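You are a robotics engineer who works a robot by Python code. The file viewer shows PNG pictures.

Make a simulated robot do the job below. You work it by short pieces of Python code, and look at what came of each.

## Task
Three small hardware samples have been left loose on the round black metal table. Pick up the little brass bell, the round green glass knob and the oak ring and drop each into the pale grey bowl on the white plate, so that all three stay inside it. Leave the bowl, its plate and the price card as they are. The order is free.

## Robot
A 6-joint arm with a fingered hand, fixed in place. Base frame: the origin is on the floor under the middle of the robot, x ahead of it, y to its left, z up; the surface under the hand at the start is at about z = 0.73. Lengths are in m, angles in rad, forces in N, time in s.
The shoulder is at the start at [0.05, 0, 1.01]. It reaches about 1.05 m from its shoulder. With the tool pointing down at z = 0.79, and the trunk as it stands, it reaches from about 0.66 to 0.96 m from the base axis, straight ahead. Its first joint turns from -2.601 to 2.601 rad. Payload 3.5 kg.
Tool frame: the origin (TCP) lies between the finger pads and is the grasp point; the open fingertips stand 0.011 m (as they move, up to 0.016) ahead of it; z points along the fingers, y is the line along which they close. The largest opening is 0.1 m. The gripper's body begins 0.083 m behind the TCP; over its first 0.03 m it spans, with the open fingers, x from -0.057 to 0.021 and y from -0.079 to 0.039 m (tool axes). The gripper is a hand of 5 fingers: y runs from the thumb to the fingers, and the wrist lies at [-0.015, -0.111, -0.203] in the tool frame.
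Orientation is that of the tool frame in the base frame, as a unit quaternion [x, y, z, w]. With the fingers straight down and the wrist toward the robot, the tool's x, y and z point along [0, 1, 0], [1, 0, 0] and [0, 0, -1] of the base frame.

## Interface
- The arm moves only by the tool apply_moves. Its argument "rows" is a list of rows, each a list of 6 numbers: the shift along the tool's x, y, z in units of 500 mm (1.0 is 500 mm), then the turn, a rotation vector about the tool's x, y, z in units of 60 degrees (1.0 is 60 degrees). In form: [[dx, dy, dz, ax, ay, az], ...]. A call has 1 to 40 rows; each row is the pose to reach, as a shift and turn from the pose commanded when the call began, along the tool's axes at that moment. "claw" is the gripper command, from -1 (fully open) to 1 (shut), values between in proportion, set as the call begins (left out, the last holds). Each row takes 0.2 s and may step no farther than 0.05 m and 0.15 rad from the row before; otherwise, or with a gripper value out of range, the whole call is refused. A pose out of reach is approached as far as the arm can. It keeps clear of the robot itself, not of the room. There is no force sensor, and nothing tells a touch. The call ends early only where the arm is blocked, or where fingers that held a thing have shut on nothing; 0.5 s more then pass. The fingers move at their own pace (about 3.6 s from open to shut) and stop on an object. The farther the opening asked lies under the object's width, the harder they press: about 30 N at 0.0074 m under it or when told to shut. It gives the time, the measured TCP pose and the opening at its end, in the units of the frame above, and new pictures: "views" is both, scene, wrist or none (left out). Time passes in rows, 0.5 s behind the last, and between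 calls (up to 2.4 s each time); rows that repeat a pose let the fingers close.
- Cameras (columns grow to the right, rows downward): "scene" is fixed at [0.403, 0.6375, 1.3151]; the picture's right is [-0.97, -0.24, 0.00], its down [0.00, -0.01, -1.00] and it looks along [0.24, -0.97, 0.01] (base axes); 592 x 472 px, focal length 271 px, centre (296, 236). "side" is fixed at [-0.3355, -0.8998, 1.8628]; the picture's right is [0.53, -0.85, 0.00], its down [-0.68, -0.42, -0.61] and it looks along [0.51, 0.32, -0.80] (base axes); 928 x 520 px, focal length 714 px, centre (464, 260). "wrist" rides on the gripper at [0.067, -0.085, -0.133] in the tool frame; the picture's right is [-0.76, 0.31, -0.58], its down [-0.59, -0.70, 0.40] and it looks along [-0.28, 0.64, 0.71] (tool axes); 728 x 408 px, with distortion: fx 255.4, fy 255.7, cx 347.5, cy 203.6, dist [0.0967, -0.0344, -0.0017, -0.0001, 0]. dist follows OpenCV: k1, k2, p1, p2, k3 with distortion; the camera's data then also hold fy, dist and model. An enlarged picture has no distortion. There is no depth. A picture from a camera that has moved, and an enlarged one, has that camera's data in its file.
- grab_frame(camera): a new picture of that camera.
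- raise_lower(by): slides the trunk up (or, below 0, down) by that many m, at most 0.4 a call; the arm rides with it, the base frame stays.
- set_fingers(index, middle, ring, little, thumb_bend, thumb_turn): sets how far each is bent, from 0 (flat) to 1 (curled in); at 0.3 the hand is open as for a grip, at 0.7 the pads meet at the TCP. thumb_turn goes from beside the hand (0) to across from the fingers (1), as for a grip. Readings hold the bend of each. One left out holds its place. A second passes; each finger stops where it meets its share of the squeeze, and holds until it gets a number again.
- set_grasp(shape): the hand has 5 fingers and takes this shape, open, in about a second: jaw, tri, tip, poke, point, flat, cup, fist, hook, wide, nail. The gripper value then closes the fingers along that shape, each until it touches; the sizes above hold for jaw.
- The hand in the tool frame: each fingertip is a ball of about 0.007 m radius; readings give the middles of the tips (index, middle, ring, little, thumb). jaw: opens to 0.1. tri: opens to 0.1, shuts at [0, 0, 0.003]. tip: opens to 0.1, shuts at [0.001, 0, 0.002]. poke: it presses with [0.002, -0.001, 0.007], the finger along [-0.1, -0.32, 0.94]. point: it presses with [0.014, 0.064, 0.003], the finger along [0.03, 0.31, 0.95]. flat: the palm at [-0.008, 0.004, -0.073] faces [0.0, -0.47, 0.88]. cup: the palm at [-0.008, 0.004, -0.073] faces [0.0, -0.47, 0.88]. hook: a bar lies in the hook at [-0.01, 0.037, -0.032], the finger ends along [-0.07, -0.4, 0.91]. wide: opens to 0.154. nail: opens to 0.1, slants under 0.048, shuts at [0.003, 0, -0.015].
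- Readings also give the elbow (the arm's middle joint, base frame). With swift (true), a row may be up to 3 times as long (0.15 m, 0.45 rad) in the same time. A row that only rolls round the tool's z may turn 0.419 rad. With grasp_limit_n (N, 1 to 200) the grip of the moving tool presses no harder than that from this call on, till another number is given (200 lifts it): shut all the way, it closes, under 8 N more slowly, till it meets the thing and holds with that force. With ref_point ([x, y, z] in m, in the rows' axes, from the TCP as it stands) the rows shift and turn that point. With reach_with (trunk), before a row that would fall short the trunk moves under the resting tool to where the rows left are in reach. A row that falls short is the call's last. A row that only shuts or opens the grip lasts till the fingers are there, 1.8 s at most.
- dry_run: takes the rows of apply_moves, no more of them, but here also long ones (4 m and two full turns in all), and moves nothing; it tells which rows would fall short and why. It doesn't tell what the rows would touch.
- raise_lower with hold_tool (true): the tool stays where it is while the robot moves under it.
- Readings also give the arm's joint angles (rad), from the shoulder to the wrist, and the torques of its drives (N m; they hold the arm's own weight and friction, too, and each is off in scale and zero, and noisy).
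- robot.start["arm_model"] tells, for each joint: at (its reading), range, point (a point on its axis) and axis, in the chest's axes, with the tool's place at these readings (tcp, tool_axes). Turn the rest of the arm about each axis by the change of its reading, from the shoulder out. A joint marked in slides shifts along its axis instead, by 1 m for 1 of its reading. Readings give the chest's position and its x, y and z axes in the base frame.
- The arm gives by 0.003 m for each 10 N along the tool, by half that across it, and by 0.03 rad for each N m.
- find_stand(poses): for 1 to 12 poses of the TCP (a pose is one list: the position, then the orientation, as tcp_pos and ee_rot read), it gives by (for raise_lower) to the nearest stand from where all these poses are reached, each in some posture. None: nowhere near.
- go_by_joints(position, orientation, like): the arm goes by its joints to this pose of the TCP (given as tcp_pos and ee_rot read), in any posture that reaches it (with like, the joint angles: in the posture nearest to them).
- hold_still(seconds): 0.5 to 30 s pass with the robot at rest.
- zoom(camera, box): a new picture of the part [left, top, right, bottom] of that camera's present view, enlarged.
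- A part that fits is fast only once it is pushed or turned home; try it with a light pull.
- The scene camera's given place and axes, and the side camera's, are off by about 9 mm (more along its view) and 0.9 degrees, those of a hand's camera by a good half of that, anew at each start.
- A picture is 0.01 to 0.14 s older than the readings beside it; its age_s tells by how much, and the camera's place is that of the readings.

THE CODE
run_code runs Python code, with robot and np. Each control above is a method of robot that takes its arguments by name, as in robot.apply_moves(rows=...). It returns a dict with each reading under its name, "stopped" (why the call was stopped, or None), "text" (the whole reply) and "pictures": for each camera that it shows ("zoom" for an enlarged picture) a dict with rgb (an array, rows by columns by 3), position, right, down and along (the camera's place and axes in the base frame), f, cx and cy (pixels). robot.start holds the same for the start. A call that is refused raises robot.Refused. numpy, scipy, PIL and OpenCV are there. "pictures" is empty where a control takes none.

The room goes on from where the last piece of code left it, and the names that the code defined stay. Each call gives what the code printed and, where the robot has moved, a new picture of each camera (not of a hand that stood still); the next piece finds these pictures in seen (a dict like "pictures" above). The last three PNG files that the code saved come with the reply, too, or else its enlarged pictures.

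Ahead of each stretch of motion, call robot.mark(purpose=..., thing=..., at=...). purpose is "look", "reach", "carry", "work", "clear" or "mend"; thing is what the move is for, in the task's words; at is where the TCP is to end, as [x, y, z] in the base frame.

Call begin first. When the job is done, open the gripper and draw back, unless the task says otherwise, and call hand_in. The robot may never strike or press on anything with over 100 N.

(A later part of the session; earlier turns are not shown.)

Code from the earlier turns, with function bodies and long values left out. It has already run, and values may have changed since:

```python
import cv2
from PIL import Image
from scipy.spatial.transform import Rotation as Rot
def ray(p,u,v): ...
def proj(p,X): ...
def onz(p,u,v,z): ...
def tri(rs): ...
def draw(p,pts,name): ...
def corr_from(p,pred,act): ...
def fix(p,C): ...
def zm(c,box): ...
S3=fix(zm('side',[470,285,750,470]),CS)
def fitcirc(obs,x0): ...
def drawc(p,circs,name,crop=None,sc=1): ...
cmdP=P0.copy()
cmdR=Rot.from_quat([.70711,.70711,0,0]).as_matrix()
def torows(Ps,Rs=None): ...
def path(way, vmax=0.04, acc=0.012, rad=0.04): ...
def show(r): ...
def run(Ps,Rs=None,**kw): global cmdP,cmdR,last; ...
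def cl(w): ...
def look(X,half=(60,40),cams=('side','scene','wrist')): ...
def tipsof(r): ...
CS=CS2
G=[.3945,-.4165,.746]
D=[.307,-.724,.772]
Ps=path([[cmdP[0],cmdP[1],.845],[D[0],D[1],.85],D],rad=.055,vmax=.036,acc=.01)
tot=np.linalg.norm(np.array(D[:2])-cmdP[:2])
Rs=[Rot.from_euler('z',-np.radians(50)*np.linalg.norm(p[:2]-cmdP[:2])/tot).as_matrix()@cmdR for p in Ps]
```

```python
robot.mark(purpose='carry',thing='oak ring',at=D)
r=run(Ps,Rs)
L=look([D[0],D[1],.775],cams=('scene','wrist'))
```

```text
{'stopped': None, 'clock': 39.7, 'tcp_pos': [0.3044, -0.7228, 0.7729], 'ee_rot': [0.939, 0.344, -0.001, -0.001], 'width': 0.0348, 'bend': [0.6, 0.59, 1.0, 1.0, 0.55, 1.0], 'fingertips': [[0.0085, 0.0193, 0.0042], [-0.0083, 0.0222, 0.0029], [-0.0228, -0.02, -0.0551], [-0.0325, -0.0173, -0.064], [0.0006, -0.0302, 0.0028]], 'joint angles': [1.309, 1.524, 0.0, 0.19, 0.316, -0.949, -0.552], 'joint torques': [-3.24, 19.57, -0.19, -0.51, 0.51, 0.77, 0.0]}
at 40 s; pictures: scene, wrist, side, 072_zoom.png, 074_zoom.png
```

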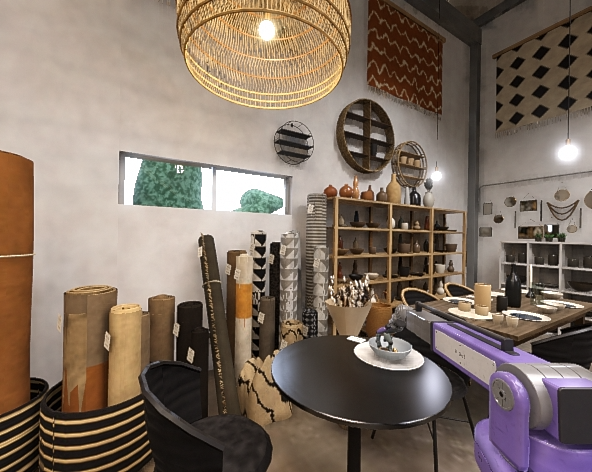

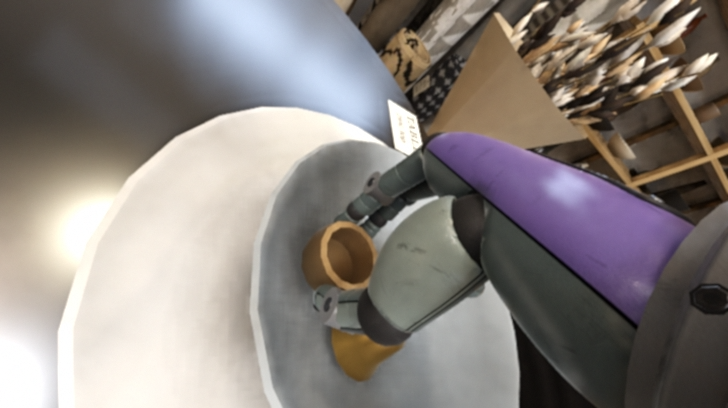

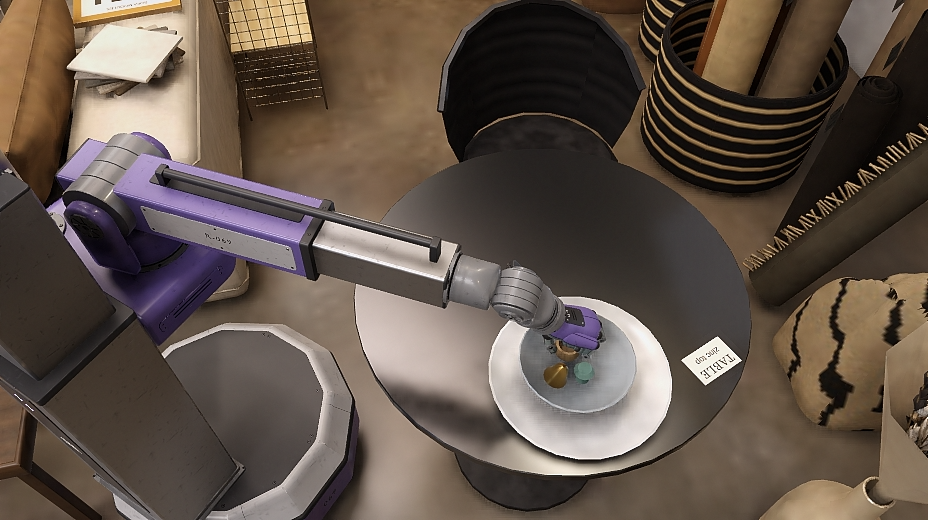

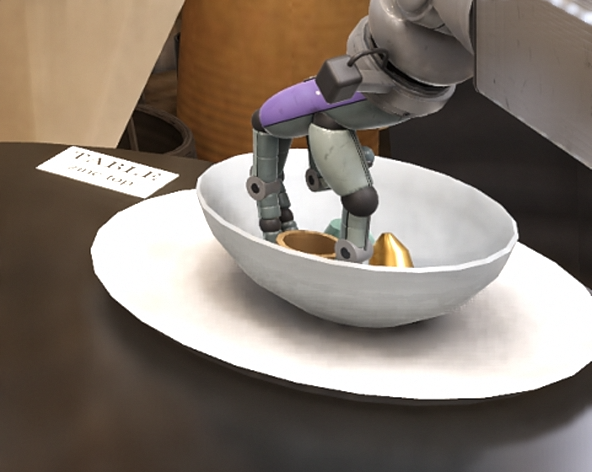

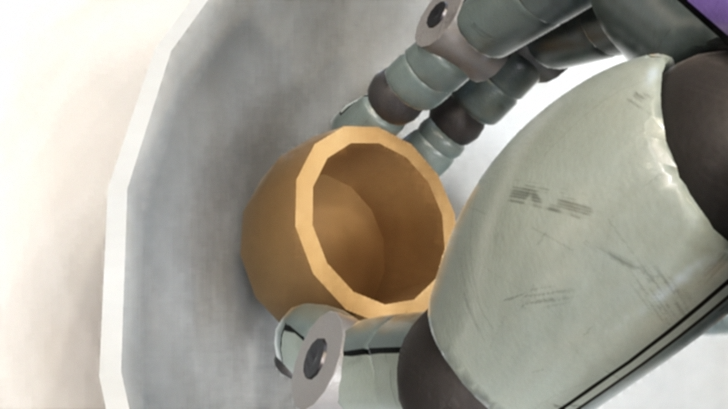

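```python
E=[.32,-.62,.96]
robot.mark(purpose='clear',thing='oak ring',at=E)
r=run([cmdP.copy()],claw=cl(.056))
r=run(path([[cmdP[0],cmdP[1],.88],E],rad=.05),claw=-1)
F=fix(zm('side',[470,285,750,470]),CS)
F2=zm('scene',[340,320,440,385])
Image.fromarray(F['rgb']).save('a.png');Image.fromarray(F2['rgb']).save('b.png')
Image.fromarray(cv2.absdiff(np.ascontiguousarray(F['rgb']),np.ascontiguousarray(S3['rgb']))).save('c.png')
```

```text
{'stopped': None, 'clock': 41.5, 'tcp_pos': [0.3044, -0.7229, 0.7731], 'ee_rot': [0.939, 0.344, -0.001, -0.001], 'width': 0.0567, 'bend': [0.47, 0.48, 0.94, 0.96, 0.47, 1.0], 'fingertips': [[0.0077, 0.0349, 0.0041], [-0.0086, 0.0355, 0.0034], [-0.0239, -0.0167, -0.0414], [-0.0328, -0.0161, -0.0489], [0.0, -0.0367, 0.0034]], 'joint angles': [1.309, 1.524, 0.0, 0.19, 0.316, -0.949, -0.552], 'joint torques': [-2.93, 18.9, 0.1, -0.49, 0.46, 0.7, 0.0]}
{'stopped': None, 'clock': 43.9, 'tcp_pos': [0.3198, -0.6196, 0.9608], 'ee_rot': [0.939, 0.343, -0.002, 0.0], 'width': 0.1, 'bend': [0.3, 0.3, 0.94, 0.96, 0.28, 0.98], 'fingertips': [[0.0076, 0.0555, -0.0003], [-0.0092, 0.0561, 0.0043], [-0.0239, -0.0167, -0.0414], [-0.0335, -0.0152, -0.0489], [0.0002, -0.0578, 0.004]], 'joint angles': [1.239, 1.833, 0.0, 0.115, 0.229, -1.229, -0.38], 'joint torques': [-3.04, 16.28, 0.25, 7.73, 0.57, 0.75, 0.03]}
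at 44 s; pictures: scene, wrist, side, a.png, b.png, c.png
```

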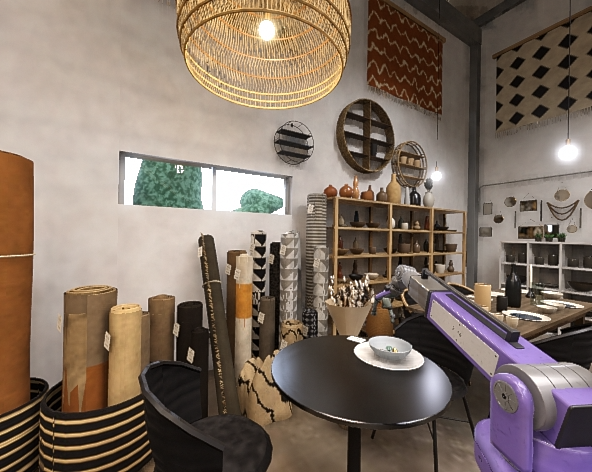

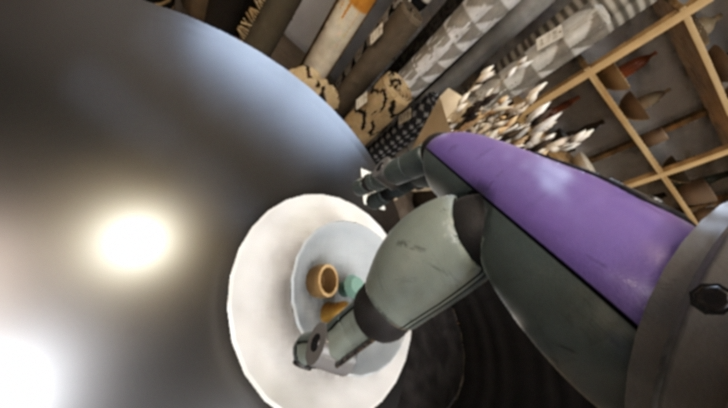

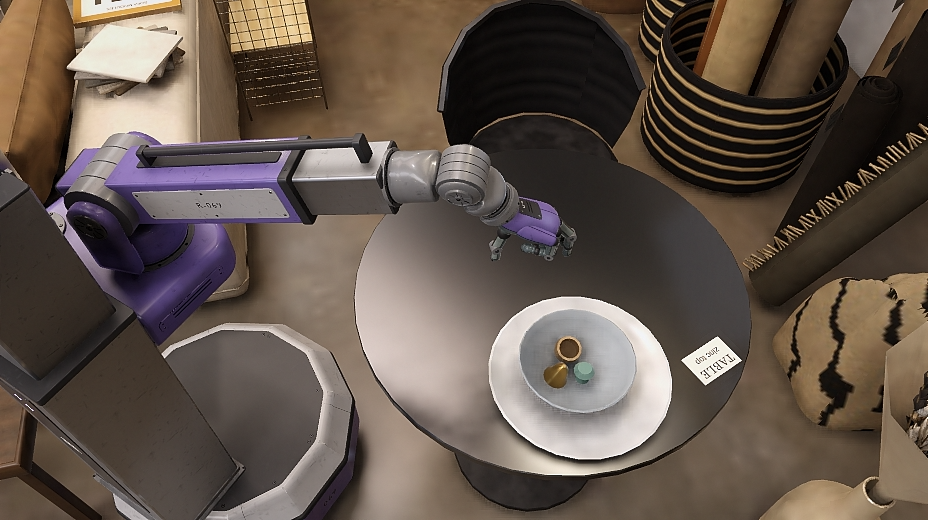

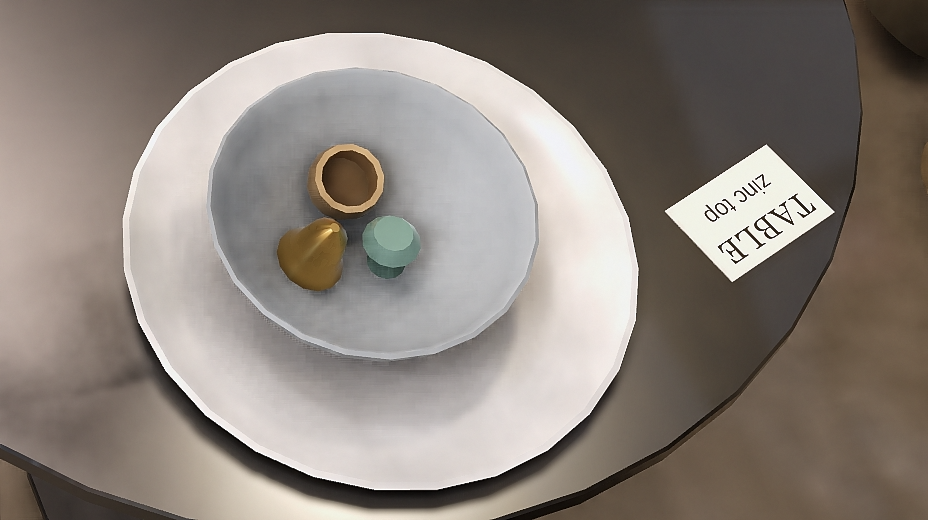

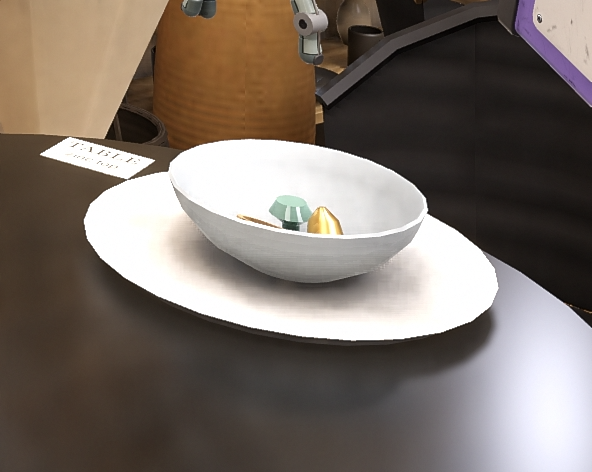

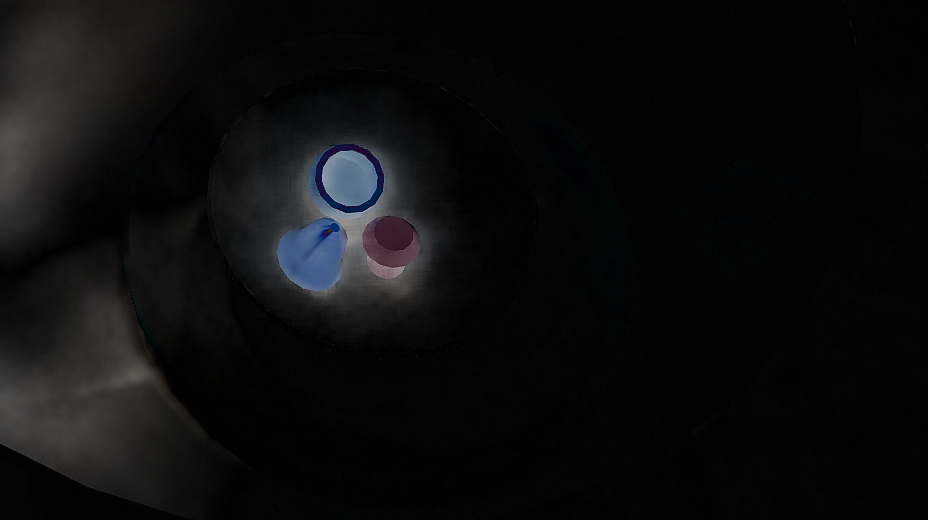

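Request:
hand_in()

```text
Handed in.
```

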